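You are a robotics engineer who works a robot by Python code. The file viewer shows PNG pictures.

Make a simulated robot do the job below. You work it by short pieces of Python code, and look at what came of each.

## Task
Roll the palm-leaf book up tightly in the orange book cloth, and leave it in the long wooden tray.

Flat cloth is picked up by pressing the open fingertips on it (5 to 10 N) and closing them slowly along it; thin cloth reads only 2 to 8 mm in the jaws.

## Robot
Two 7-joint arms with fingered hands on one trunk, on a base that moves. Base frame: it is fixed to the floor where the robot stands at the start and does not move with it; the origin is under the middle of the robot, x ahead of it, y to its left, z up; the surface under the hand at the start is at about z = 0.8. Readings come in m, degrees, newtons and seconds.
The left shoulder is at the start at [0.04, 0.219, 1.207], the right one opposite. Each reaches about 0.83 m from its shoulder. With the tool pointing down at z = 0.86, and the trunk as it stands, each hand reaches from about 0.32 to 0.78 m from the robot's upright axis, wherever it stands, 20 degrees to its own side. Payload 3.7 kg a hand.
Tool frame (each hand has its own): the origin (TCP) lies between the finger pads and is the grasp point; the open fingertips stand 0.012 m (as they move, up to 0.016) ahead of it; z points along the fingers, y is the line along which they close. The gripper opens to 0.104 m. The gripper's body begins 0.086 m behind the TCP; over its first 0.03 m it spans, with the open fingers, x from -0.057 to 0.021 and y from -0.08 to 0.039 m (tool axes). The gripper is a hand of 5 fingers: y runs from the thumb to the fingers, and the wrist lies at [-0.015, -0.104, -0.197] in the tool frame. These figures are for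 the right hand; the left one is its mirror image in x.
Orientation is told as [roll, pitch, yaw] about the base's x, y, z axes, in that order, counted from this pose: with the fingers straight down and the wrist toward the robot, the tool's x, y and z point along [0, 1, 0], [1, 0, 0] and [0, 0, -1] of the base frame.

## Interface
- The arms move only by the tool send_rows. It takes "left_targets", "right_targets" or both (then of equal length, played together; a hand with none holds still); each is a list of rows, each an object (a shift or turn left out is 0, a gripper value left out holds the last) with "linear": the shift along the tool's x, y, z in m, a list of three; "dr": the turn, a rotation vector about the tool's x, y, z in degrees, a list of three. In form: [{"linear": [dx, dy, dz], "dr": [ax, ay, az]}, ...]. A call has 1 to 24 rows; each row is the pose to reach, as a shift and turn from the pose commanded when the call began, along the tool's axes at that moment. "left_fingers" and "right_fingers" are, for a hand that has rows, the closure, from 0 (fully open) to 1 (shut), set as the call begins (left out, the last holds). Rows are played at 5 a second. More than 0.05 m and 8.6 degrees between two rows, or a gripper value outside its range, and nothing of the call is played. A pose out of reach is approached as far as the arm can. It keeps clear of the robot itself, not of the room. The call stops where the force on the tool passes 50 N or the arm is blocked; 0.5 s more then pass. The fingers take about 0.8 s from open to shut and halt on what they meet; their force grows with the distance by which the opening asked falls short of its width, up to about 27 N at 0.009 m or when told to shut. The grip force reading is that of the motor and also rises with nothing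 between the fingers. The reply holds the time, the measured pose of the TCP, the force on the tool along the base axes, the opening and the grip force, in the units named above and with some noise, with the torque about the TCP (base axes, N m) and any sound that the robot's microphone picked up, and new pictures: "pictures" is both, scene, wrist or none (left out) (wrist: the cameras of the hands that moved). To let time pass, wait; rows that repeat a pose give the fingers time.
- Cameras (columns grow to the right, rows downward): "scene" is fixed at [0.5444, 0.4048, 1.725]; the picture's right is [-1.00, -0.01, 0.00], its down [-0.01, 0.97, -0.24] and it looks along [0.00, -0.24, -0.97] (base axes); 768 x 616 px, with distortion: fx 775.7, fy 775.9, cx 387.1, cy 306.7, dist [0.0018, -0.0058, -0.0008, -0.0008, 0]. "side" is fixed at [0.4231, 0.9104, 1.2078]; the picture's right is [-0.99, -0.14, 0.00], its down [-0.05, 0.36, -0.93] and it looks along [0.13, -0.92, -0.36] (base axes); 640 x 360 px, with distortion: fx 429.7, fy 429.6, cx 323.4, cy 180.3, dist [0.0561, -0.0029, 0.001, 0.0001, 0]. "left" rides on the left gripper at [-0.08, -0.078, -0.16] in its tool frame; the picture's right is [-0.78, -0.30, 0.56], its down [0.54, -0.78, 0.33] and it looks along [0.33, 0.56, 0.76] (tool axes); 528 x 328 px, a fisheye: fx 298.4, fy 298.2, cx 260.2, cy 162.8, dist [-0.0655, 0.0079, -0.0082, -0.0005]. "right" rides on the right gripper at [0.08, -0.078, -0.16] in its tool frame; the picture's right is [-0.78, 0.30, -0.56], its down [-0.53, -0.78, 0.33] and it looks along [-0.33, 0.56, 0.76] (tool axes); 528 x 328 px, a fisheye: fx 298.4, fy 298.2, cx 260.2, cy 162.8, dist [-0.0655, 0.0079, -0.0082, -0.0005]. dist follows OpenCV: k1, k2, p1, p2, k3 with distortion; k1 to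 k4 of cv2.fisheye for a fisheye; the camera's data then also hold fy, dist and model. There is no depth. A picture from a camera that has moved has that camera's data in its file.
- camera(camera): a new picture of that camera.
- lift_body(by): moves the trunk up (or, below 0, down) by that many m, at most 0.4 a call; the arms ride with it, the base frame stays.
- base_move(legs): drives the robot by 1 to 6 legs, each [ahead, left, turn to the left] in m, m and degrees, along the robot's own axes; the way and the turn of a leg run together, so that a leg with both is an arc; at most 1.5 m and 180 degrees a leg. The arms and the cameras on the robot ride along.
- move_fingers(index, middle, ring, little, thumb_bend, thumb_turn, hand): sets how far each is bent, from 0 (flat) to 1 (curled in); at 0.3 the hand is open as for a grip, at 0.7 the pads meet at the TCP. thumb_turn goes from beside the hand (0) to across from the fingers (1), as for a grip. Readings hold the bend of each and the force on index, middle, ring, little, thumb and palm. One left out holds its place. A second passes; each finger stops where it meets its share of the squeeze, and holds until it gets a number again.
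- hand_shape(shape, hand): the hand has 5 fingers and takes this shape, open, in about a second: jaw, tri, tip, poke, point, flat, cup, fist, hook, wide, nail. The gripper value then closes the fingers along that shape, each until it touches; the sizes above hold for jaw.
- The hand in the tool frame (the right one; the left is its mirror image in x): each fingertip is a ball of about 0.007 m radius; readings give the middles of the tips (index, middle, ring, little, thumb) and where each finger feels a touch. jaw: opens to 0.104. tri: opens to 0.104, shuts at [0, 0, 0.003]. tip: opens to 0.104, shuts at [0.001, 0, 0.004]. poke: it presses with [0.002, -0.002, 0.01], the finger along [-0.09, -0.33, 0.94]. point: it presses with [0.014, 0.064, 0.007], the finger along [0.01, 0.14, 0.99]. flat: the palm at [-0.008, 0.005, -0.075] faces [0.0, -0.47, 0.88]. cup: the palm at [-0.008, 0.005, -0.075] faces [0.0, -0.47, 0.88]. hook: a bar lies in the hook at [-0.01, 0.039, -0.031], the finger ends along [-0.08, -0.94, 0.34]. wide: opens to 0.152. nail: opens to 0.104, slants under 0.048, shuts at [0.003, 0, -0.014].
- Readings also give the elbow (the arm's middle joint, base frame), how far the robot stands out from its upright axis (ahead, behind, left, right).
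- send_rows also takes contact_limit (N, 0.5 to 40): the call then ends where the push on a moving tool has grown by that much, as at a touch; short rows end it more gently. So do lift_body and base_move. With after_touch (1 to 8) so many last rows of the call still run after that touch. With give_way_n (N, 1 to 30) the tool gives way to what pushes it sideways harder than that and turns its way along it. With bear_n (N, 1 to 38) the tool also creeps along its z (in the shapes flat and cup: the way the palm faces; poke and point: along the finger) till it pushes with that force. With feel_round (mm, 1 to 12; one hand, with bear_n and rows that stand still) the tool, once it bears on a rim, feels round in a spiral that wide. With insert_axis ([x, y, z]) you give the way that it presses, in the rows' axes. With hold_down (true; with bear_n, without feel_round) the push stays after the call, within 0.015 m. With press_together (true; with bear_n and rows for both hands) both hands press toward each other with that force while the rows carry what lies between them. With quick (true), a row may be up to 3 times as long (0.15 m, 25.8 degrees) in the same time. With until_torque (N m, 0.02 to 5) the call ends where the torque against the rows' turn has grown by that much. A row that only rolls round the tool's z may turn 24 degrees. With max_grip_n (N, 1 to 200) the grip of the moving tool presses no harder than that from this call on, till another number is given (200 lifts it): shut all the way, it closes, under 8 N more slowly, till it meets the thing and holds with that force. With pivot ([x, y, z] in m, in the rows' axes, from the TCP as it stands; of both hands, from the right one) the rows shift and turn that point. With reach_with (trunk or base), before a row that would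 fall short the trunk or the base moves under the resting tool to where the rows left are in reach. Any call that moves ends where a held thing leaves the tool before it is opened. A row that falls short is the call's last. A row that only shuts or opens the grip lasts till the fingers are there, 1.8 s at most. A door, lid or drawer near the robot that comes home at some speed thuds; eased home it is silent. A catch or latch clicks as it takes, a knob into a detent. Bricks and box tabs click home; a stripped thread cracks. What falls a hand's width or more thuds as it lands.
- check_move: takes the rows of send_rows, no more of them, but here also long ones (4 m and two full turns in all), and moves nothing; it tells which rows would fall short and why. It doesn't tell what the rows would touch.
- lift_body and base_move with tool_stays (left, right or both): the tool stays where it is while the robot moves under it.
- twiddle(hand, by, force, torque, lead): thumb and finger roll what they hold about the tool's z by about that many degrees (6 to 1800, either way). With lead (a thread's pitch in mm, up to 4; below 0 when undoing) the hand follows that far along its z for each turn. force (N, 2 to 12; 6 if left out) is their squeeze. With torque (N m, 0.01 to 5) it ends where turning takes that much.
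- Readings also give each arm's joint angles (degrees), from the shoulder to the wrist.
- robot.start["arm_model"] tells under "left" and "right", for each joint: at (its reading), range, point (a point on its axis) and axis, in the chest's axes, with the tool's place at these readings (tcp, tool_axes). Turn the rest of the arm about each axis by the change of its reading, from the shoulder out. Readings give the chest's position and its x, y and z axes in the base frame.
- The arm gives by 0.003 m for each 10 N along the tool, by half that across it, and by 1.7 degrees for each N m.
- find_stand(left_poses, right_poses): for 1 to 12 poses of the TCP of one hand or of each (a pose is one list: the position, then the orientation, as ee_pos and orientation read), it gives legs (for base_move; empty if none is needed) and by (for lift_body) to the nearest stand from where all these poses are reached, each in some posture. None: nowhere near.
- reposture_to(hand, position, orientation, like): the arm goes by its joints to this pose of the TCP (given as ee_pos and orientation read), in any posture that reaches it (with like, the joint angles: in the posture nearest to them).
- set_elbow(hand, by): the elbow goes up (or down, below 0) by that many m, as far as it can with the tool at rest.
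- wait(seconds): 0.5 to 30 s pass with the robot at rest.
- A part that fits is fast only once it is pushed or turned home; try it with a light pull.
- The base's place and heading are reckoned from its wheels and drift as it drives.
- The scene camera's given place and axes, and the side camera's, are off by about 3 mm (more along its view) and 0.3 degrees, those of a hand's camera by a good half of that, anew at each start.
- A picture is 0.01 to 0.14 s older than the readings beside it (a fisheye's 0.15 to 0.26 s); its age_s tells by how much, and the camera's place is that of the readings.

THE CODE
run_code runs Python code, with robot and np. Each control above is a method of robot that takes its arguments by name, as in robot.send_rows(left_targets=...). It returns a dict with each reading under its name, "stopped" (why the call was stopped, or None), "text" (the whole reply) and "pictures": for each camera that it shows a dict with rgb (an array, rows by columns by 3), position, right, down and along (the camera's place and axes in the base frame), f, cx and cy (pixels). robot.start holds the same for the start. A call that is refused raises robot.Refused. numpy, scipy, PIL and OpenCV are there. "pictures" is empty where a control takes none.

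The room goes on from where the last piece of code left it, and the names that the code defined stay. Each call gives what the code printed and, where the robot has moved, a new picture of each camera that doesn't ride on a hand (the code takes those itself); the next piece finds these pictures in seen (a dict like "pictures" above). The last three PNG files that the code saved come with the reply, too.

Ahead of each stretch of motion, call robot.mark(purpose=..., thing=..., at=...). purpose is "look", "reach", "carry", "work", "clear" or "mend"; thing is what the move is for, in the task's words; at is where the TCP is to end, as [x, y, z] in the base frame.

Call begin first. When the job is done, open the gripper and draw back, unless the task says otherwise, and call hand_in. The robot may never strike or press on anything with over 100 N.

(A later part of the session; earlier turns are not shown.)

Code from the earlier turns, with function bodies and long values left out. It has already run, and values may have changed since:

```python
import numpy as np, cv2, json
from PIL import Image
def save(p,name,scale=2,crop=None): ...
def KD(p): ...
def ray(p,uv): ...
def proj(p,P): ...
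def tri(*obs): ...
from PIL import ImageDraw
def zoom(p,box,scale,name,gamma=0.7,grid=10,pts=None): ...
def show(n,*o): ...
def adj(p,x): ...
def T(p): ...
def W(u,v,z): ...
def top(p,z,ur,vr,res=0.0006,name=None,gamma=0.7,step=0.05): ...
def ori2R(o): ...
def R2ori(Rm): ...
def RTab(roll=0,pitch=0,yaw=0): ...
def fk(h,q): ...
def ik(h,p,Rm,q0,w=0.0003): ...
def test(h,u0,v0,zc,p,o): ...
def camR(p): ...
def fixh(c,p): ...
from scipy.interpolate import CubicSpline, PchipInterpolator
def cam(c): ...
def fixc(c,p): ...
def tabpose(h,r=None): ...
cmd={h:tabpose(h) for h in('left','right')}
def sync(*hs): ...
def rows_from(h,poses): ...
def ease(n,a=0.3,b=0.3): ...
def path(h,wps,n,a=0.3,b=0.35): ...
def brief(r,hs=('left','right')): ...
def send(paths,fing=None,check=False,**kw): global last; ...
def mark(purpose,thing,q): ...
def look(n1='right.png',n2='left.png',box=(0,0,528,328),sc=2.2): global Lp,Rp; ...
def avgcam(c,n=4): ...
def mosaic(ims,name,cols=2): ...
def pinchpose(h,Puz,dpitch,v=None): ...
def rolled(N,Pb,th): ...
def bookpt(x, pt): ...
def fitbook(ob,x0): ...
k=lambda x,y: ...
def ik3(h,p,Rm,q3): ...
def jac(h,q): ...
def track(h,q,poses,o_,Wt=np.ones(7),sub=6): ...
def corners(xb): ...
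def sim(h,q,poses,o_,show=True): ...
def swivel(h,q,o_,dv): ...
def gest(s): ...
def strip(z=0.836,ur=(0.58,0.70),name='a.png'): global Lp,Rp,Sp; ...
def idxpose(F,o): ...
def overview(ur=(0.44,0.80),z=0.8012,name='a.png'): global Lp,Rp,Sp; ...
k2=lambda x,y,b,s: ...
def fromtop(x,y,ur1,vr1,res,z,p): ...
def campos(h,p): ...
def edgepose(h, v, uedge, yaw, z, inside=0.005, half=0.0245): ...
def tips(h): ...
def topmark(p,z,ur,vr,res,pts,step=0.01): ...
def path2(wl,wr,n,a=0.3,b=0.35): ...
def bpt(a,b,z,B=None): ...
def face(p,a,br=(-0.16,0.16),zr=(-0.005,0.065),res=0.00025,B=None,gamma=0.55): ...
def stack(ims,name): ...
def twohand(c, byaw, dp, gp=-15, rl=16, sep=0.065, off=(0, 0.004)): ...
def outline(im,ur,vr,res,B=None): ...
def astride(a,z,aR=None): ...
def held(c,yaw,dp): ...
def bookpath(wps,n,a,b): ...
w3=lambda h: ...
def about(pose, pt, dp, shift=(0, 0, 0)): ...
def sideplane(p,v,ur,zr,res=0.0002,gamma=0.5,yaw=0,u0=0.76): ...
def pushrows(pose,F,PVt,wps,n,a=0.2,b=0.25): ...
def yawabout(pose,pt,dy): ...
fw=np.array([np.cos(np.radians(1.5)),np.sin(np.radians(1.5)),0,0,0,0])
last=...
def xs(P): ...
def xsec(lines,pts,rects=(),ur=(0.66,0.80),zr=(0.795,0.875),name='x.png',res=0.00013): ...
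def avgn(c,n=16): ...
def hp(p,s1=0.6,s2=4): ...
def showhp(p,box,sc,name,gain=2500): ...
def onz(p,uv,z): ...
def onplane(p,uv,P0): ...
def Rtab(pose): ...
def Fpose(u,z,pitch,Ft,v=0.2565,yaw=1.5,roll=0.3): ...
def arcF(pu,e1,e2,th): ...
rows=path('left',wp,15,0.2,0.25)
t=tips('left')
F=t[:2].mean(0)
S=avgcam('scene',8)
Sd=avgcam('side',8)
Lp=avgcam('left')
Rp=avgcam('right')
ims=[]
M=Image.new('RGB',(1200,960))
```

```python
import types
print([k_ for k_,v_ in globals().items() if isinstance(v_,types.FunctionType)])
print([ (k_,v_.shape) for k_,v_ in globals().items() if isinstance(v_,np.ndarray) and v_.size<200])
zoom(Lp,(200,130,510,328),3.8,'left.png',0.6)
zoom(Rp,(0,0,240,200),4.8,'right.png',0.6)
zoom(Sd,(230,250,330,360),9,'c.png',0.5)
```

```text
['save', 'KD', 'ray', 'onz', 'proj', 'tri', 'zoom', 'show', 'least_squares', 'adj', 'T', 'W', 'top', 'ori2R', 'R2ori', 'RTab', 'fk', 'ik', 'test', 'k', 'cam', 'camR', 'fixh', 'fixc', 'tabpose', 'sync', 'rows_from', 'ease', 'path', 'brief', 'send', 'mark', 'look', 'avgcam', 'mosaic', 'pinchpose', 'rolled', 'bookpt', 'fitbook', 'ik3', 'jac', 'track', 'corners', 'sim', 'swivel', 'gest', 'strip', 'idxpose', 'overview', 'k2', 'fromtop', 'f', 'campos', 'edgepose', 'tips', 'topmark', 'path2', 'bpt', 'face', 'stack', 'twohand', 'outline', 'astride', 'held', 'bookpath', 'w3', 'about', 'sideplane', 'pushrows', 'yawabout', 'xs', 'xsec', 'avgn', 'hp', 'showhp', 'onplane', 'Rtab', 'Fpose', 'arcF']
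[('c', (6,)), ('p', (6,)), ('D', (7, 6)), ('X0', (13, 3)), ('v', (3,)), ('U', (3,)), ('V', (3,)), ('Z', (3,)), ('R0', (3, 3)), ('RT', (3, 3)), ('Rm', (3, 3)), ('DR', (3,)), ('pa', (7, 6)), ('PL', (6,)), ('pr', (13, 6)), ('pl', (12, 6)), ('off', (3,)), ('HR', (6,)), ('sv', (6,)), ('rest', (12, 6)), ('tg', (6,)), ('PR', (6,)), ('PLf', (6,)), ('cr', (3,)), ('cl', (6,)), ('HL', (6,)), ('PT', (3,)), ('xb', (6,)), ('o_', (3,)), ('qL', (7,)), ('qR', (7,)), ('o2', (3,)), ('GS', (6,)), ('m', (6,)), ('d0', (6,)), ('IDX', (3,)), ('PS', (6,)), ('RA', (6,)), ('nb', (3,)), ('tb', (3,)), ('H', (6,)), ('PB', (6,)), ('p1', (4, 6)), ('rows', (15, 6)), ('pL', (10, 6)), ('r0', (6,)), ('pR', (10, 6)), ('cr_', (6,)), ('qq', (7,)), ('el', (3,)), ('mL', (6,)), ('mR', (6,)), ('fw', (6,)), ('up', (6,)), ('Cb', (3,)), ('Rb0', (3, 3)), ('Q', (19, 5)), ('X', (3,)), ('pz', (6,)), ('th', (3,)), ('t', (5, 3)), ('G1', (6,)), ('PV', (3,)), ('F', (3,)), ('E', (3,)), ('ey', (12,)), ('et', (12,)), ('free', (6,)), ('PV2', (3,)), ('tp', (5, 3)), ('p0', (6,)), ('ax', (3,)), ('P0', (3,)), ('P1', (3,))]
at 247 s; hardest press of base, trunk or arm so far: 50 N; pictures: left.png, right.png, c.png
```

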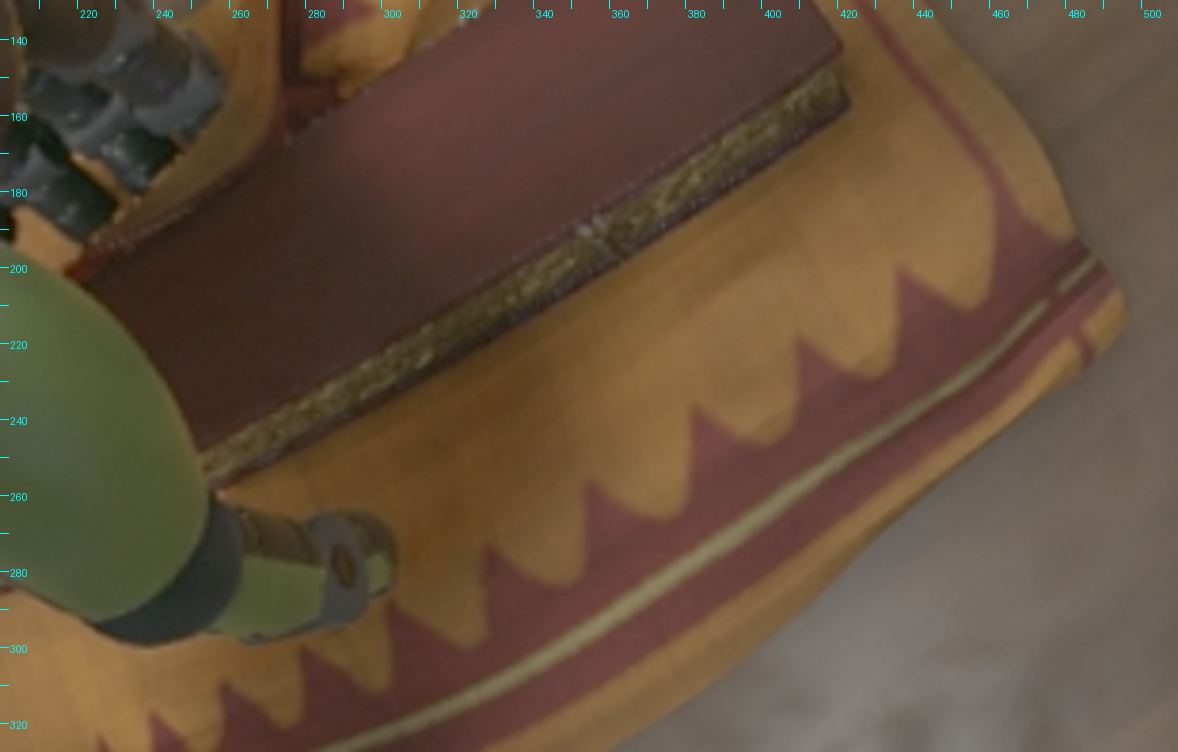

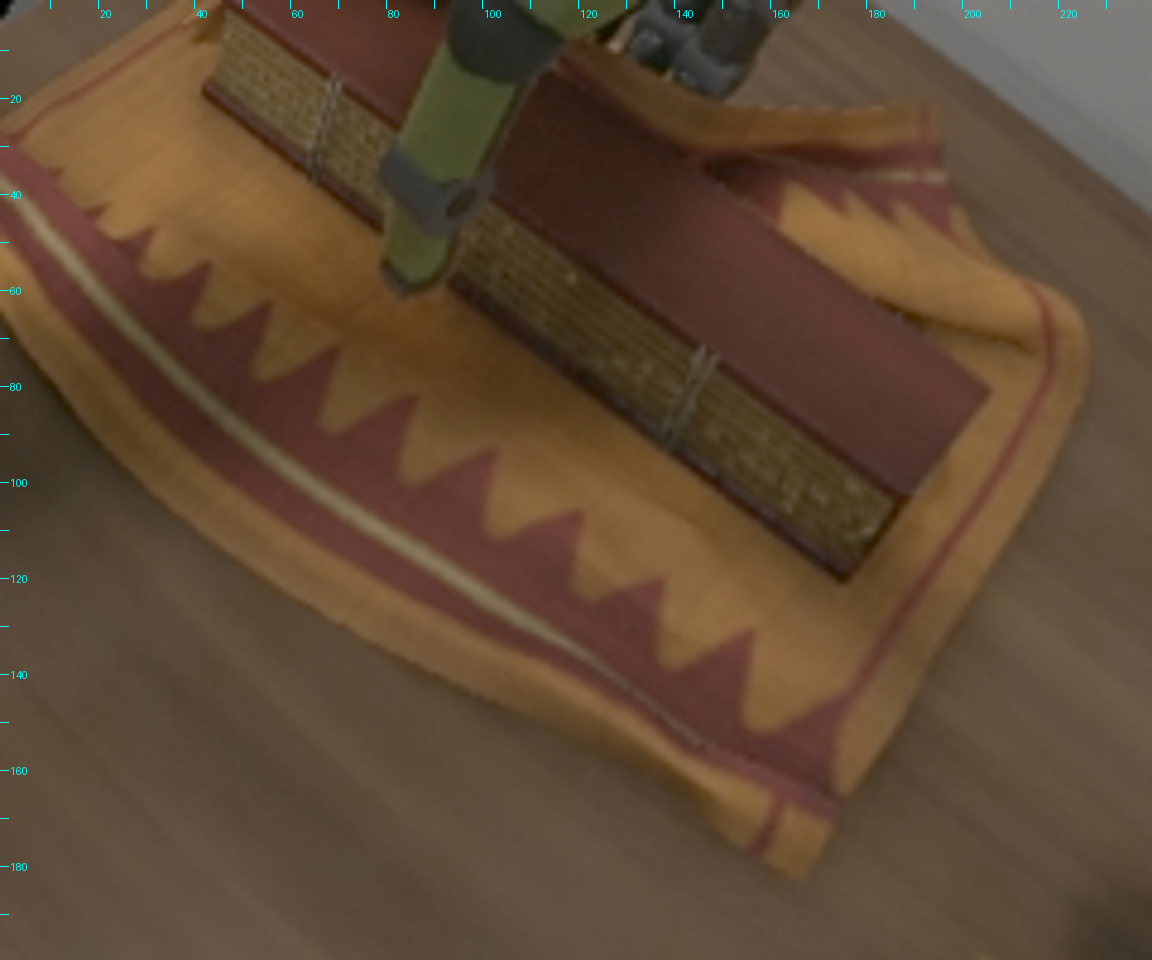

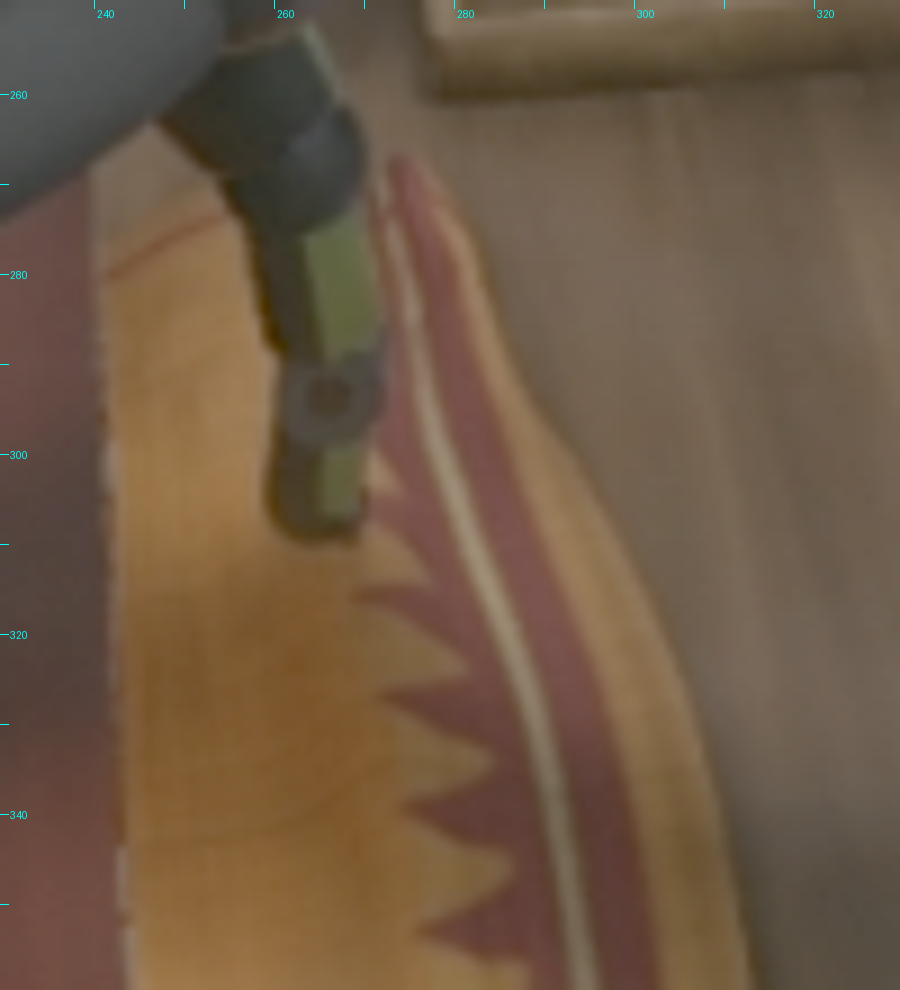

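```python
import linecache,re
fn0=pinchpose.__code__.co_filename;print(fn0,xsec.__code__.co_filename)
m_=re.search(r'(\d+)',fn0)
for i in range(1,108):
    fn=fn0[:m_.start()]+str(i)+fn0[m_.end():]
    src=linecache.getlines(fn)
    if any(('send(' in s and 'check=True' not in s) or 'move_fingers' in s or 'hand_shape' in s for s in src):
        keep=[s.strip()[:230] for s in src if re.search(r'send\(|mark\(|path2?\(|move_fingers|hand_shape|edgepose|set_elbow',s) and 'def ' not in s]
        if 20<=i<=90: print('---',i);print('\n'.join(keep))
```

```text
code30 code134
--- 20
pr=path('right',[PR+[0.002,0,0.015,0,0,0],PR],8,a=0.4,b=0.5)
pl=path('left',[PLf+[-0.001,0.002,0.03,0,0,0],PLf],8,a=0.3,b=0.5)
send({'right':pr,'left':pl},check=True)
mark('reach','orange book cloth',PR)
r=send({'right':pr,'left':pl},{'right':0.655,'left':0.655})
r=send({'right':[PR]*3,'left':[PLf]*3},bear_n=7)
--- 22
mark('work','orange book cloth',ps['right'][-1])
r=send(ps,{'right':1.0,'left':1.0},bear_n=7,max_grip_n=7.5)
--- 24
ps['right']=path('right',[[0.7185,0.1322,0.820,0,0,4],[0.711,0.1322,0.832,0,-2,4],[0.701,0.1322,0.841,0,-4,4]],7,a=0.4,b=0.35)
ps['left']=path('left',[[0.722,0.3477,0.822,0,0,-6],[0.7145,0.3477,0.833,0,-2,-6],[0.704,0.3477,0.842,0,-4,-6]],7,a=0.4,b=0.35)
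mark('work','orange book cloth',ps['right'][-1])
r=send(ps,max_grip_n=14)
--- 26
pl=path('left',[c+[0.009,-0.004,0.008,0,1,-1],[0.727,0.318,0.846,-2.4,0.5,-12],HL],6,a=0.15,b=0.4)
print(np.round(pl,3));send({'left':pl},check=True)
mark('mend','orange book cloth',HL+[0,0,-0.026,0,0,0])
r=send({'left':pl},{'left':0.88})
--- 27
mark('mend','orange book cloth',PLf)
r=send({'left':path('left',[[0.728,0.3052,0.828,-3.2,1,-14],PLf],5,a=0.3,b=0.5)},{'left':0.79})
r=send({'left':[PLf]*3},bear_n=6)
--- 28
mark('work','orange book cloth',ps['left'][-1])
r=send(ps,{'left':1.0},bear_n=5,max_grip_n=7.5)
--- 29
pl=path('left',[[0.7245,0.302,0.821,-2.3,-0.5,-14],[0.717,0.303,0.833,-2.3,-2,-14],[0.705,0.304,0.8425,-2.3,-4,-14]],7,a=0.4,b=0.35)
mark('work','orange book cloth',pl[-1])
r=send({'left':pl},max_grip_n=10)
--- 30
ps={h:path(h,[pinchpose(h,rolled(Npv[h],Pb[h],t),-2-0.38*t) for t in (0,12,24,36)],9,a=0.3,b=0.3) for h in cmd}
send(full,check=True)
mark('work','palm-leaf book in the orange book cloth',full['right'][-1])
r=send(ps)
--- 32
ps={'right':path('right',[pinchpose('right',(0.6455,0.8635),-3),pinchpose('right',(0.636,0.8565),-6.5),pinchpose('right',(0.6285,0.849),-10)],8),
'left':path('left',[pinchpose('left',(0.643,0.864),-3),pinchpose('left',(0.633,0.8565),-6.5),pinchpose('left',(0.623,0.849),-10)],8)}
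mark('work','orange book cloth over the palm-leaf book',ps['right'][-1])
r=send(ps)
--- 38
ps={'right':path('right',[[0.6268,0.129,0.852,-1.5,-22,4.3]],7),
'left':path('left',[[0.636,0.301,0.862,1.8,-19,-15.2],[0.6255,0.306,0.852,-0.5,-10,-14.3]],7)}
mark('mend','orange book cloth over the palm-leaf book',ps['left'][-1])
r=send(ps)
--- 39
ps={'right':path('right',[[0.612,0.1303,0.8485,-0.8,-11,4.2],[0.588,0.131,0.848,0,-3,4]],7,a=0.25,b=0.35),
'left':path('left',[[0.614,0.306,0.8485,-1,-3,-14],[0.596,0.307,0.848,-1,2,-13]],7,a=0.25,b=0.35)}
mark('work','orange book cloth over the palm-leaf book',ps['right'][-1])
r=send(ps,{'right':0.8,'left':0.8})
--- 45
pr=path('right',[[0.589,0.146,0.857,0,-12,1.5],[0.607,0.179,0.854,0,-30,-4.5],GS],10,a=0.35,b=0.45)
pl=path('left',[[0.595,0.335,0.875,-0.5,1,-9],[0.595,0.355,0.89,0,0,-6]],10,a=0.15,b=0.6)
send({'right':pr,'left':pl},check=True)
mark('mend','hem of the orange book cloth',GS)
r=send({'right':pr,'left':pl},{'right':0.69})
r=send({'right':[g+[-0.001,0,-0.001,0,0,0]]*3},bear_n=3)
--- 46
mark('mend','hem of the orange book cloth',pr[-1])
r=send({'right':pr},{'right':0.93},bear_n=3,max_grip_n=5)
--- 48
mark('mend','hem of the orange book cloth',A+[-0.028,0,-0.004,0,0,0])
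r=send({'right':path('right',[[0.6205,0.190,0.8435,0,-32,-3.5],A],7,a=0.25,b=0.3)},{'right':0.8})
r=send({'right':[c+[0,0,-0.001,0,0,0]]*2},bear_n=2)
--- 49
r=send({'right':[c+[-d,0,0,0,0,0] for d in (0.002,0.006,0.011,0.015,0.017)]},bear_n=2)
--- 51
pr=path('right',[c+[0,0,0.011,0,1,0],[0.575,0.13,0.864,0,-7,2],RA],10,a=0.25,b=0.35)
pl=path('left',[PS+[-0.002,0,0.024,0,0,0],PS],10,a=0.6,b=0.4)
mark('mend','hem of the orange book cloth',PS)
r=send({'right':pr,'left':pl})
--- 52
pl=path('left',[idxpose(F,OL) for F in [(0.629,0.346,0.8428),(0.617,0.336,0.8412),(0.615,0.315,0.841),(0.6165,0.262,0.841)]],11,a=0.2,b=0.2)
mark('mend','hem of the orange book cloth',pl[-1])
r=send({'left':pl})
--- 53
mark('mend','orange book cloth',pl[-1])
r=send({'left':pl},bear_n=2)
--- 56
pl=path('left',[c+[-0.002,0,0.02,0,-1,0],[0.647,0.26,0.874,2,-9,6],H],9,a=0.25,b=0.25)
mark('mend','palm-leaf book',G)
r=send({'left':pl,'right':path('right',[RA],9,a=0.2,b=0.6)})
r=send({'left':path('left',[G+[0,0,0.02,0,0,0],G],7,a=0.5,b=0.45)},{'left':0.42})
--- 57
r=send({'left':[c+[0.0005,0,-0.002,0,0,0]]*2},bear_n=3)
r=send({'left':[c]},{'left':1.0},max_grip_n=7.5)
--- 58
mark('mend','orange book cloth',pl[-1])
r=send({'left':pl},bear_n=4,max_grip_n=11)
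--- 64
mark('mend','palm-leaf book',PB)
p1=path('left',[[0.786,0.229,0.838,0,-15,9],[0.775,0.230,0.847,0,-15,8.7]],4,0.4,0.4)
send({'left':p1})
--- 65
last=robot.set_elbow(hand='left',by=-0.013);brief(last,['left'])
pl=path('left',[[0.74,0.232,0.849,0,-15,7.6],[0.55,0.238,0.847,0,-15,2.2],[0.512,0.238,0.839,0,-15,1.3],[0.503,0.238,0.8315,0,-15,1.1]],12,0.3,0.4)
send({'left':pl})
--- 66
send({'left':np.array(rows)},contact_limit=3)
--- 68
mark('clear','palm-leaf book',[0.504,0.250,0.864,0,-5,1])
b=path('left',[[0.499,0.239,0.845,0,-12,1.1],[0.504,0.250,0.865,0,-5,1]],5,0.3,0.4)
send({'left':np.vstack([a,b])},{'left':0.42})
--- 69
mark('reach','orange book cloth',PLf)
last=robot.set_elbow(hand='left',by=-0.017);brief(last,['left'])
pL=path('left',[[0.535,0.295,0.867,0,-1,0],[0.565,0.324,0.856,0,0,0],PLf+[0,0,0.014,0,0,0]],10,0.3,0.45)
pR=path('right',[[0.565,0.075,0.860,0,0,10],[0.595,0.120,0.850,0,0,14],PR+[0,0,0.014,0,0,0]],10,0.45,0.4)
send({'left':pL,'right':pR},{'left':0.67,'right':0.67})
--- 71
send({'left':path('left',[PLf],4,0.3,0.5),'right':path('right',[PR],4,0.3,0.5)})
mark('work','orange book cloth',PLf)
send({'left':np.array([PLf]*5),'right':np.array([PR]*5)},bear_n=6.5)
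--- 73
send({'left':np.array([cmd['left']]*7),'right':np.array([cmd['right']]*7)},{'left':1.0,'right':1.0},bear_n=6,max_grip_n=7.5)
--- 74
send({'left':np.array([cl+[0,0,z,0,0,0] for z in zs]),'right':np.array([cr_+[0,0,z,0,0,0] for z in zs])},{'left':1.0,'right':1.0},max_grip_n=10)
--- 77
mark('work','orange book cloth',wl[-1])
last=robot.set_elbow(hand='left',by=-0.011);brief(last,['left'])
send(P2)
--- 81
mark('clear','orange book cloth',cmd['left']+[-0.012,0,0.014,0,0,0])
send({'left':cmd['left']+D,'right':cmd['right']+D},{'left':0.78,'right':0.78})
--- 84
mark('reach','orange book cloth',h3[0])
send(P2,{'left':0.0,'right':0.0},max_grip_n=10)
--- 85
mark('work','orange book cloth',cmd['left']+0.027*fw)
send({'left':np.array([cmd['left']+0.027*t*fw for t in e]),'right':np.array([cmd['right']+0.017*t*fw for t in e])},bear_n=3)
stack([outline(topmark(p,0.8335,ur,vr,0.00025,[]),ur,vr,0.00025) for p in (Sp,Lp,Rp)],'b.png')
--- 86
send({'left':np.array([cmd['left']-0.017*t*fw for t in e]),'right':np.array([cmd['right']-0.015*t*fw for t in e])},bear_n=2.5)
mark('reach','palm-leaf book',G[0])
send({h:np.array([cmd[h]*0.4+up[h]*0.6,up[h]*0.7+GG[h]*0.3,GG[h]]) for h in up})
stack([outline(topmark(p,0.8335,ur,vr,0.00025,[]),ur,vr,0.00025) for p in (Sp,Lp,Rp)],'b.png')
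--- 87
send({'left':np.array([cl]*3),'right':np.array([cr_]*3)},{'left':1.0,'right':1.0},max_grip_n=9)
stack([outline(topmark(p,0.8335,ur,vr,0.00025,[]),ur,vr,0.00025) for p in (Sp,Lp,Rp)],'b.png')
--- 90
mark('work','palm-leaf book',P2['left'][-1])
send(P2)
at 247 s; hardest press of base, trunk or arm so far: 50 N; pictures: none, as the robot has not moved
```

```python
def curve_tri(pA,A,pB,B,n=400):
    B=np.array(B,float);s=np.r_[0,np.cumsum(np.linalg.norm(np.diff(B,axis=0),axis=1))];Bi=PchipInterpolator(s,B,axis=0)(np.linspace(0,s[-1],n));out=[]
    for a_ in A:
        best=min(((tri((pA,a_),(pB,b_)),i) for i,b_ in enumerate(Bi[::2])),key=lambda x:sum(x[0][1]))
        out.append(np.r_[T(best[0][0]),sum(best[0][1]),best[1]])
    return np.array(out)
kr=lambda x,y:k2(x,y,(0,0),4.8);kl=lambda x,y:k2(x,y,(200,130),3.8);ks=lambda x,y:k2(x,y,(230,250),9)
Redge=[kr(*a_) for a_ in [(0,308),(50,375),(100,438),(200,522),(300,592),(400,650),(500,697),(600,745),(690,795),(735,840),(803,880)]]
Ledge=[kl(*a_) for a_ in [(1127,320),(1085,372),(1000,425),(900,505),(800,605),(700,688),(610,750)]]
Sedge=[ks(*a_) for a_ in [(445,200),(475,240),(500,320),(530,390),(580,460),(630,550),(680,670),(720,800),(745,920),(760,985)]]
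np.set_printoptions(suppress=True,precision=4)
print('edge L/R');print(curve_tri(Lp,Ledge,Rp,Redge))
print('edge side/R');print(curve_tri(Sd,Sedge,Rp,Redge))
Rst=[kr(*a_) for a_ in [(0,180),(50,240),(100,305),(200,402),(300,478),(400,545),(500,608),(600,668),(700,745),(770,775),(835,805)]]
Lst=[kl(*a_) for a_ in [(1095,260),(1040,305),(950,385),(850,450),(750,520),(650,585),(550,650),(450,702),(350,742)]]
print('stripe L/R');print(curve_tri(Lp,Lst,Rp,Rst))
Sst=[ks(*a_) for a_ in [(385,190),(412,300),(425,400),(460,500),(500,600),(540,700),(560,800),(575,900),(585,985)]]
print('stripe side/R');print(curve_tri(Sd,Sst,Rp,Rst))
```

```text
edge L/R
[[  0.6433   0.1186   0.803    0.0028 199.    ]
 [  0.6406   0.1293   0.8038   0.0002 189.    ]
 [  0.6417   0.1479   0.8046   0.0002 169.    ]
 [  0.6388   0.1703   0.8019   0.0004 145.    ]
 [  0.6315   0.193    0.8037   0.0004 121.    ]
 [  0.6254   0.215    0.8043   0.0002  98.    ]
 [  0.621    0.234    0.8058   0.0004  79.    ]]
edge side/R
[[  0.646    0.1191   0.8001   0.0028 199.    ]
 [  0.6425   0.1321   0.8005   0.0002 186.    ]
 [  0.6403   0.161    0.8031   0.     155.    ]
 [  0.6366   0.18     0.8016   0.0002 135.    ]
 [  0.6302   0.2008   0.802    0.     113.    ]
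 [  0.6246   0.2249   0.802    0.0002  89.    ]
 [  0.6202   0.2544   0.8021   0.0002  62.    ]
 [  0.6177   0.283    0.8018   0.0002  39.    ]
 [  0.6176   0.3084   0.8032   0.      20.    ]
 [  0.6175   0.3234   0.8058   0.0002   9.    ]]
stripe L/R
[[  0.6557   0.1216   0.8114   0.0034 199.    ]
 [  0.6558   0.132    0.8066   0.0004 190.    ]
 [  0.6531   0.1529   0.802    0.0004 169.    ]
 [  0.6526   0.1744   0.8031   0.     148.    ]
 [  0.6502   0.1959   0.8015   0.0002 128.    ]
 [  0.6476   0.2178   0.8004   0.0004 108.    ]
 [  0.6439   0.2396   0.8013   0.      89.    ]
 [  0.6414   0.2621   0.8011   0.0002  71.    ]
 [  0.6402   0.2859   0.8002   0.0004  54.    ]]
stripe side/R
[[  0.6581   0.1228   0.8069   0.0002 199.    ]
 [  0.6549   0.1488   0.8005   0.0002 173.    ]
 [  0.6545   0.1771   0.7998   0.     146.    ]
 [  0.6505   0.204    0.7991   0.0002 121.    ]
 [  0.646    0.2308   0.7998   0.0002  97.    ]
 [  0.6418   0.2568   0.8014   0.0002  75.    ]
 [  0.6407   0.2772   0.8002   0.0002  60.    ]
 [  0.6404   0.2965   0.7993   0.0002  47.    ]
 [  0.6406   0.3115   0.7983   0.      38.    ]]
at 247 s; hardest press of base, trunk or arm so far: 50 N; pictures: none, as the robot has not moved
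```

```python
o_=T(last['chest position']);print(o_)
def Tpose(P,o,c=0.0,h='left'):
    th=np.array([0,-(0.008+0.052*(1-c)),0.0025]);return np.r_[np.array(P)-ori2R(o)@th,o]
def wrist(h,p): return np.array(p[:3])+ori2R(p[3:])@np.array([0.015 if h=='left' else -0.015,-0.104,-0.197])
def pred(h,q,poses,show=True):
    out=track(h,q,poses,o_)
    if show:
        for p,(qq,el) in zip(poses,out): print(h[0],np.round(p,3),'q',np.round(qq),'el',np.round(el,3),'wr',np.round(wrist(h,p),3),'cam',np.round(campos(h,p),3))
    return out[-1][0]
qL=np.array(last['left_joint angles']);qR=np.array(last['right_joint angles'])
seqL=[Tpose((0.65,0.35,0.812),(-12,-28,0)),Tpose((0.55,0.35,0.812),(-12,-28,0)),Tpose((0.455,0.35,0.812),(-12,-28,0)),Tpose((0.425,0.35,0.788),(-12,-33,0)),Tpose((0.49,0.35,0.845),(-12,-15,0))]
seqR=[Tpose((0.65,0.18,0.812),(12,-28,0)),Tpose((0.55,0.18,0.812),(12,-28,0)),Tpose((0.455,0.18,0.812),(12,-28,0)),Tpose((0.425,0.18,0.788),(12,-33,0)),Tpose((0.49,0.18,0.845),(12,-15,0))]
pred('left',qL,seqL);pred('right',qR,seqR)
```

```text
[0.1152 0.1509 1.2085]
l [  0.702   0.351   0.842 -12.    -28.      0.   ] q [ 16.  30. -25.  94.  10. -33.  37.] el [0.249 0.517 0.946] wr [0.521 0.406 0.961] cam [0.552 0.306 0.959]
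l [  0.602   0.351   0.842 -12.    -28.      0.   ] q [ -3.  33. -18. 114.   2. -36.  42.] el [0.157 0.534 0.939] wr [0.421 0.406 0.961] cam [0.452 0.306 0.959]
l [  0.507   0.351   0.842 -12.    -28.      0.   ] q [-24.  33. -12. 128.  -6. -33.  44.] el [0.062 0.535 0.956] wr [0.326 0.406 0.961] cam [0.357 0.306 0.959]
l [  0.474   0.351   0.823 -12.    -33.      0.   ] q [-34.  25.  -7. 126. -15. -19.  44.] el [0.008 0.502 0.961] wr [0.284 0.406 0.925] cam [0.314 0.306 0.925]
l [  0.547   0.351   0.863 -12.    -15.      0.   ] q [ -3.  40. -18. 126.  14. -56.  43.] el [0.158 0.567 0.962] wr [0.398 0.406 1.019] cam [0.427 0.306 1.01 ]
r [  0.702   0.179   0.842  12.    -28.      0.   ] q [ 31.   7. -52.  83. -22. -50.  68.] el [ 0.326 -0.095  0.942] wr [0.521 0.124 0.961] cam [0.552 0.224 0.959]
r [  0.602   0.179   0.842  12.    -28.      0.   ] q [ 18.  12. -55. 103. -30. -60.  69.] el [ 0.263 -0.119  0.914] wr [0.421 0.124 0.961] cam [0.452 0.224 0.959]
r [  0.507   0.179   0.842  12.    -28.      0.   ] q [  7.  15. -61. 116. -41. -66.  70.] el [ 0.199 -0.134  0.9  ] wr [0.326 0.124 0.961] cam [0.357 0.224 0.959]
r [  0.474   0.179   0.823  12.    -33.      0.   ] q [  1.  17. -65. 114. -55. -63.  79.] el [ 0.166 -0.144  0.9  ] wr [0.284 0.124 0.925] cam [0.314 0.224 0.925]
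r [  0.547   0.179   0.863  12.    -15.      0.   ] q [ 17.  10. -53. 114. -17. -77.  58.] el [ 0.256 -0.109  0.91 ] wr [0.398 0.124 1.019] cam [0.427 0.224 1.01 ]
at 247 s; hardest press of base, trunk or arm so far: 50 N; pictures: none, as the robot has not moved
```

```python
zoom(Lp,(190,30,400,220),5.5,'left.png',0.55)
zoom(Rp,(100,0,240,100),8,'right.png',0.55)
for nm,obs in dict(corner=((S,(198.5,559)),(Lp,(261,67)),(Rp,(195,21.5)),(Sd,(123,322))),
  stripe=((S,(205.5,541.5)),(Lp,(284,66)),(Rp,(196,36))),
  z1=((S,(222,521)),(Lp,(310,71))),z2=((S,(239.5,526)),(Lp,(303,89))),z3=((S,(256.5,530)),(Lp,(299,108))),z4=((S,(275,534)),(Lp,(298,131))),
  fold=((S,(228,478)),(Lp,(349,54)),(Rp,(218,70)))).items():
    X,e=tri(*obs);print(nm,np.round(T(X),4),e)
```

```text
corner [0.8636 0.2198 0.8135] [0.0025, 0.0016, 0.0009, 0.0013]
stripe [0.8559 0.2032 0.8016] [0.0015, 0.0006, 0.0021]
z1 [0.8332 0.1846 0.7996] [0.0003, 0.0003]
z2 [0.8134 0.1969 0.8077] [0.0008, 0.0008]
z3 [0.7948 0.207  0.8129] [0.001, 0.001]
z4 [0.7758 0.2167 0.8137] [0.0005, 0.0005]
fold [0.8132 0.1449 0.8102] [0.0044, 0.002, 0.0031]
at 247 s; hardest press of base, trunk or arm so far: 50 N; pictures: left.png, right.png
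```

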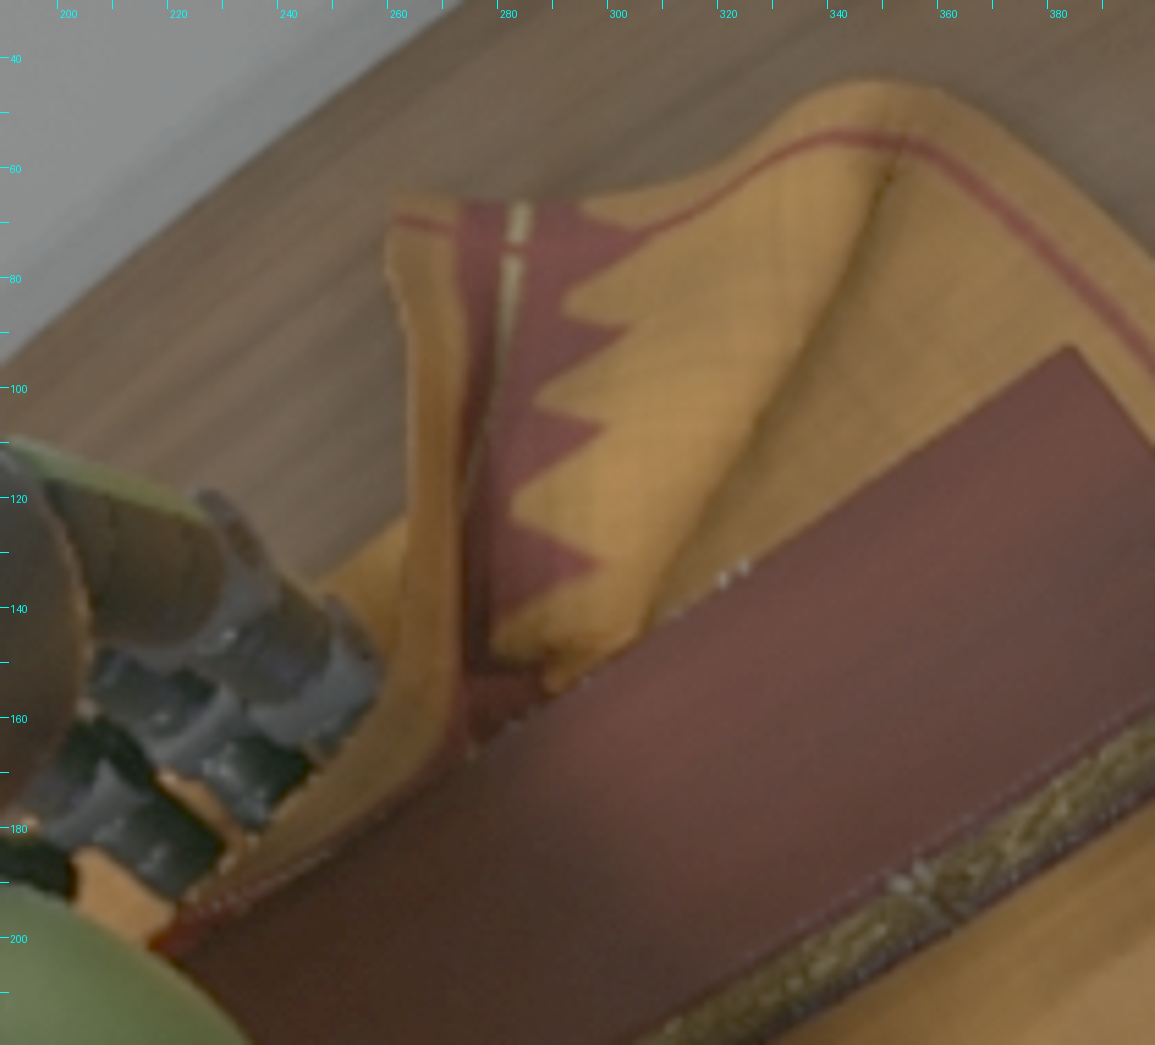

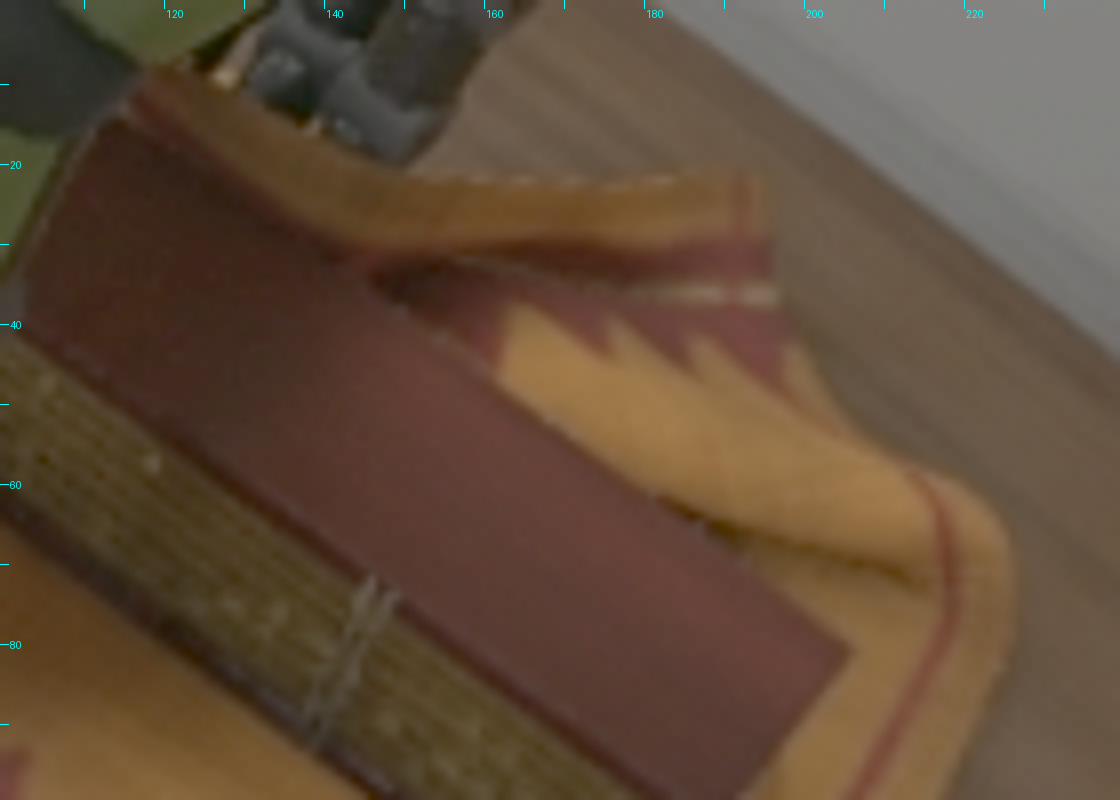

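```python
sync('left','right')
Fo=(0.002,0.0593,0.0035)
D0=Fpose(0.7553,0.8385,-11.5,Fo,v=0.2569);print(D0, D0[:3]+ori2R(D0[3:])@np.array([0,-0.06,0.002]))
D1=D0-0.105*fw
pred('left',qL,[D0,D0-0.05*fw,D1])
WR=np.array([0.70,0.095,0.875,0,-5,65.])
q_=pred('right',qR,[cmd['right']*0.5+WR*0.5,WR,[0.715,0.225,0.85,0,-5,75],[0.715,0.225,0.82,0,-5,75],[0.68,0.18,0.875,5,-5,45],[0.635,0.165,0.865,10,-5,15],[0.60,0.165,0.848,10,-5,8]])
```

```text
[  0.6966   0.2533   0.8301   0.3    -11.5      1.5   ] [0.6382 0.2518 0.8162]
l [  0.697   0.253   0.83    0.3   -11.5     1.5  ] q [ 30.  15. -39.  89.  -2. -67.  43.] el [0.323 0.436 0.949] wr [0.555 0.264 1.002] cam [0.59  0.17  0.971]
l [  0.647   0.252   0.83    0.3   -11.5     1.5  ] q [ 23.  17. -40. 101.  -5. -72.  45.] el [0.29  0.45  0.935] wr [0.505 0.262 1.002] cam [0.54  0.168 0.971]
l [  0.592   0.251   0.83    0.3   -11.5     1.5  ] q [ 16.  20. -41. 112.  -9. -76.  47.] el [0.253 0.464 0.924] wr [0.45  0.261 1.002] cam [0.486 0.167 0.971]
r [ 0.657  0.08   0.879 -0.05  -6.5   34.95 ] q [ 44.  29. -51.  96.  40. -61.  15.] el [ 0.359 -0.21   1.01 ] wr [ 0.563 -0.004  1.063] cam [0.533 0.091 1.029]
r [ 0.7    0.095  0.875  0.    -5.    65.   ] q [ 56.  21. -54.  67.  76. -60. -37.] el [ 0.41  -0.17   1.049] wr [ 0.663 -0.021  1.062] cam [0.589 0.046 1.028]
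r [ 0.715  0.225  0.85   0.    -5.    75.   ] q [ 63.  -4. -56.  32.  80. -57. -56.] el [ 0.44  -0.03   1.078] wr [0.698 0.104 1.037] cam [0.614 0.157 1.003]
r [ 0.715  0.225  0.82   0.    -5.    75.   ] q [ 63.  -8. -54.  22.  82. -55. -65.] el [ 0.437 -0.009  1.079] wr [0.698 0.104 1.007] cam [0.614 0.157 0.973]
r [ 0.68   0.18   0.875  5.    -5.    45.   ] q [ 55.  15. -61.  75.  54. -55.   5.] el [ 0.413 -0.138  1.037] wr [0.617 0.072 1.06 ] cam [0.568 0.161 1.034]
r [ 0.635  0.165  0.865 10.    -5.    15.   ] q [ 43.  18. -58.  96.  22. -67.  48.] el [ 0.369 -0.152  0.99 ] wr [0.531 0.087 1.047] cam [0.532 0.19  1.029]
r [ 0.6    0.165  0.848 10.    -5.     8.   ] q [ 37.  18. -59. 102.  12. -73.  58.] el [ 0.346 -0.15   0.968] wr [0.488 0.1   1.03 ] cam [0.501 0.203 1.012]
at 247 s; hardest press of base, trunk or arm so far: 50 N; pictures: none, as the robot has not moved
```

```python
WR=np.array([0.665,0.095,0.878,0,-5,55.])
D0=Fpose(0.7553,0.8375,-11.8,Fo,v=0.2569);print(D0[:3]+ori2R(D0[3:])@np.array([0,-0.06,0.002]))
c_=cmd['left'];A=c_.copy();A[0]-=0.0165;A[2]-=0.002;A[4]-=2
pl=path('left',[A,D0],9,0.12,0.4);pr=path('right',[WR],9,0.3,0.4)
for p_ in pl: print(np.round(p_[:3]+ori2R(p_[3:])@np.array(Fo),4))
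pred('right',qR,pr[[2,5,8]])
send({'left':pl,'right':pr},check=True)
```

```text
[0.6383 0.2518 0.8146]
[0.7689 0.257  0.8361]
[0.7624 0.257  0.8361]
[0.7565 0.257  0.8362]
[0.756  0.257  0.8364]
[0.756  0.257  0.8367]
[0.7558 0.2569 0.837 ]
[0.7555 0.2569 0.8373]
[0.7553 0.2569 0.8375]
[0.7553 0.2569 0.8375]
r [ 0.629  0.074  0.882 -0.071 -7.128 19.469] q [ 37.  28. -49. 107.  22. -72.  35.] el [ 0.338 -0.205  0.986] wr [0.513 0.017 1.064] cam [0.51  0.117 1.031]
r [ 0.653  0.088  0.879 -0.023 -5.682 43.607] q [ 46.  29. -53.  93.  49. -59.   4.] el [ 0.367 -0.21   1.018] wr [ 0.575 -0.007  1.065] cam [0.531 0.082 1.031]
r [ 0.665  0.095  0.878  0.    -5.    55.   ] q [ 50.  27. -54.  84.  63. -58. -14.] el [ 0.384 -0.199  1.031] wr [ 0.608 -0.013  1.065] cam [0.547 0.066 1.031]
left max step 0.006502867430668044 2.9780397188979917
right max step 0.009559247956708827 8.088048321086164
every row is in reach
left fingertips at the last pose, as now bent (base frame): [[0.629, 0.459, 0.833], [0.623, 0.475, 0.833], [0.617, 0.49, 0.836], [0.612, 0.503, 0.85], [0.55, 0.438, 0.817]]
right fingertips at the last pose, as now bent (base frame): [[0.606, 0.313, 0.876], [0.622, 0.308, 0.877], [0.638, 0.303, 0.88], [0.652, 0.3, 0.892], [0.599, 0.27, 0.873]]
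at 247 s; hardest press of base, trunk or arm so far: 50 N; pictures: scene, side
```

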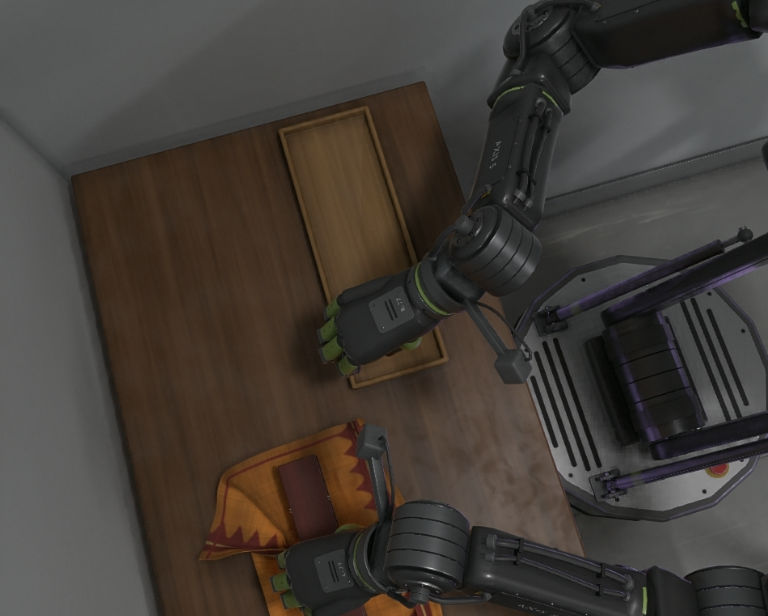

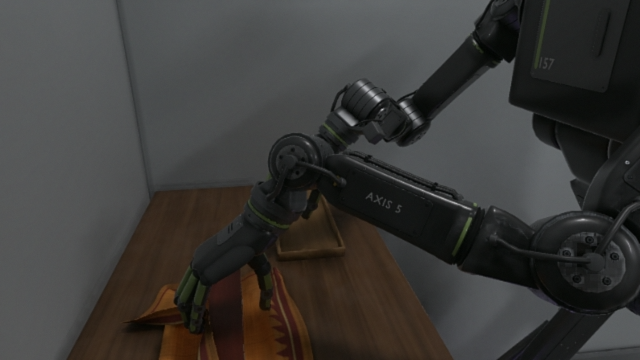

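```python
mark('mend','orange book cloth',D0)
r=send({'left':pl,'right':pr},{'left':0.0,'right':0.6})
print(tips('left'))
zoom(cam('side'),(110,220,330,360),5,'c.png',0.5)
look()
```

```text
t 248.9 stopped None
left pose [  0.696    0.2525   0.8278   0.1    -11.8      1.5   ] F [ 0.1 -1.1 -0.4] w 0.0983 gf 0.0 ff [0.0, 0.0, 0.0, 0.0, 0.0, 0.0] 
   q [29.7, 15.4, -39.5, 90.1, -2.4, -66.8, 44.1] elbow [0.323 0.439 0.946]
right pose [ 0.6643  0.0956  0.8775 -0.     -5.2    55.3   ] F [-0.  -1.1  0.7] w 0.0427 gf 0.1 ff [0.0, 0.0, 0.1, 0.0, 0.0, 0.0] 
   q [49.6, 26.4, -53.2, 84.3, 62.8, -58.4, -15.2] elbow [ 0.379 -0.196  1.03 ]
["left joints allow a turn about the tool's z of: [130.0, -120.0]", "right joints allow a turn about the tool's z of: [130.0, -80.0]", 'hardest press of base, trunk or arm so far: 50 N', 'stops so far: 1']
[[0.7539 0.248  0.8369]
 [0.7546 0.2656 0.8359]
 [0.7538 0.2814 0.8399]
 [0.7459 0.2969 0.858 ]
 [0.6387 0.2513 0.8136]]
at 249 s; hardest press of base, trunk or arm so far: 50 N; pictures: scene, side, c.png, right.png, left.png
```

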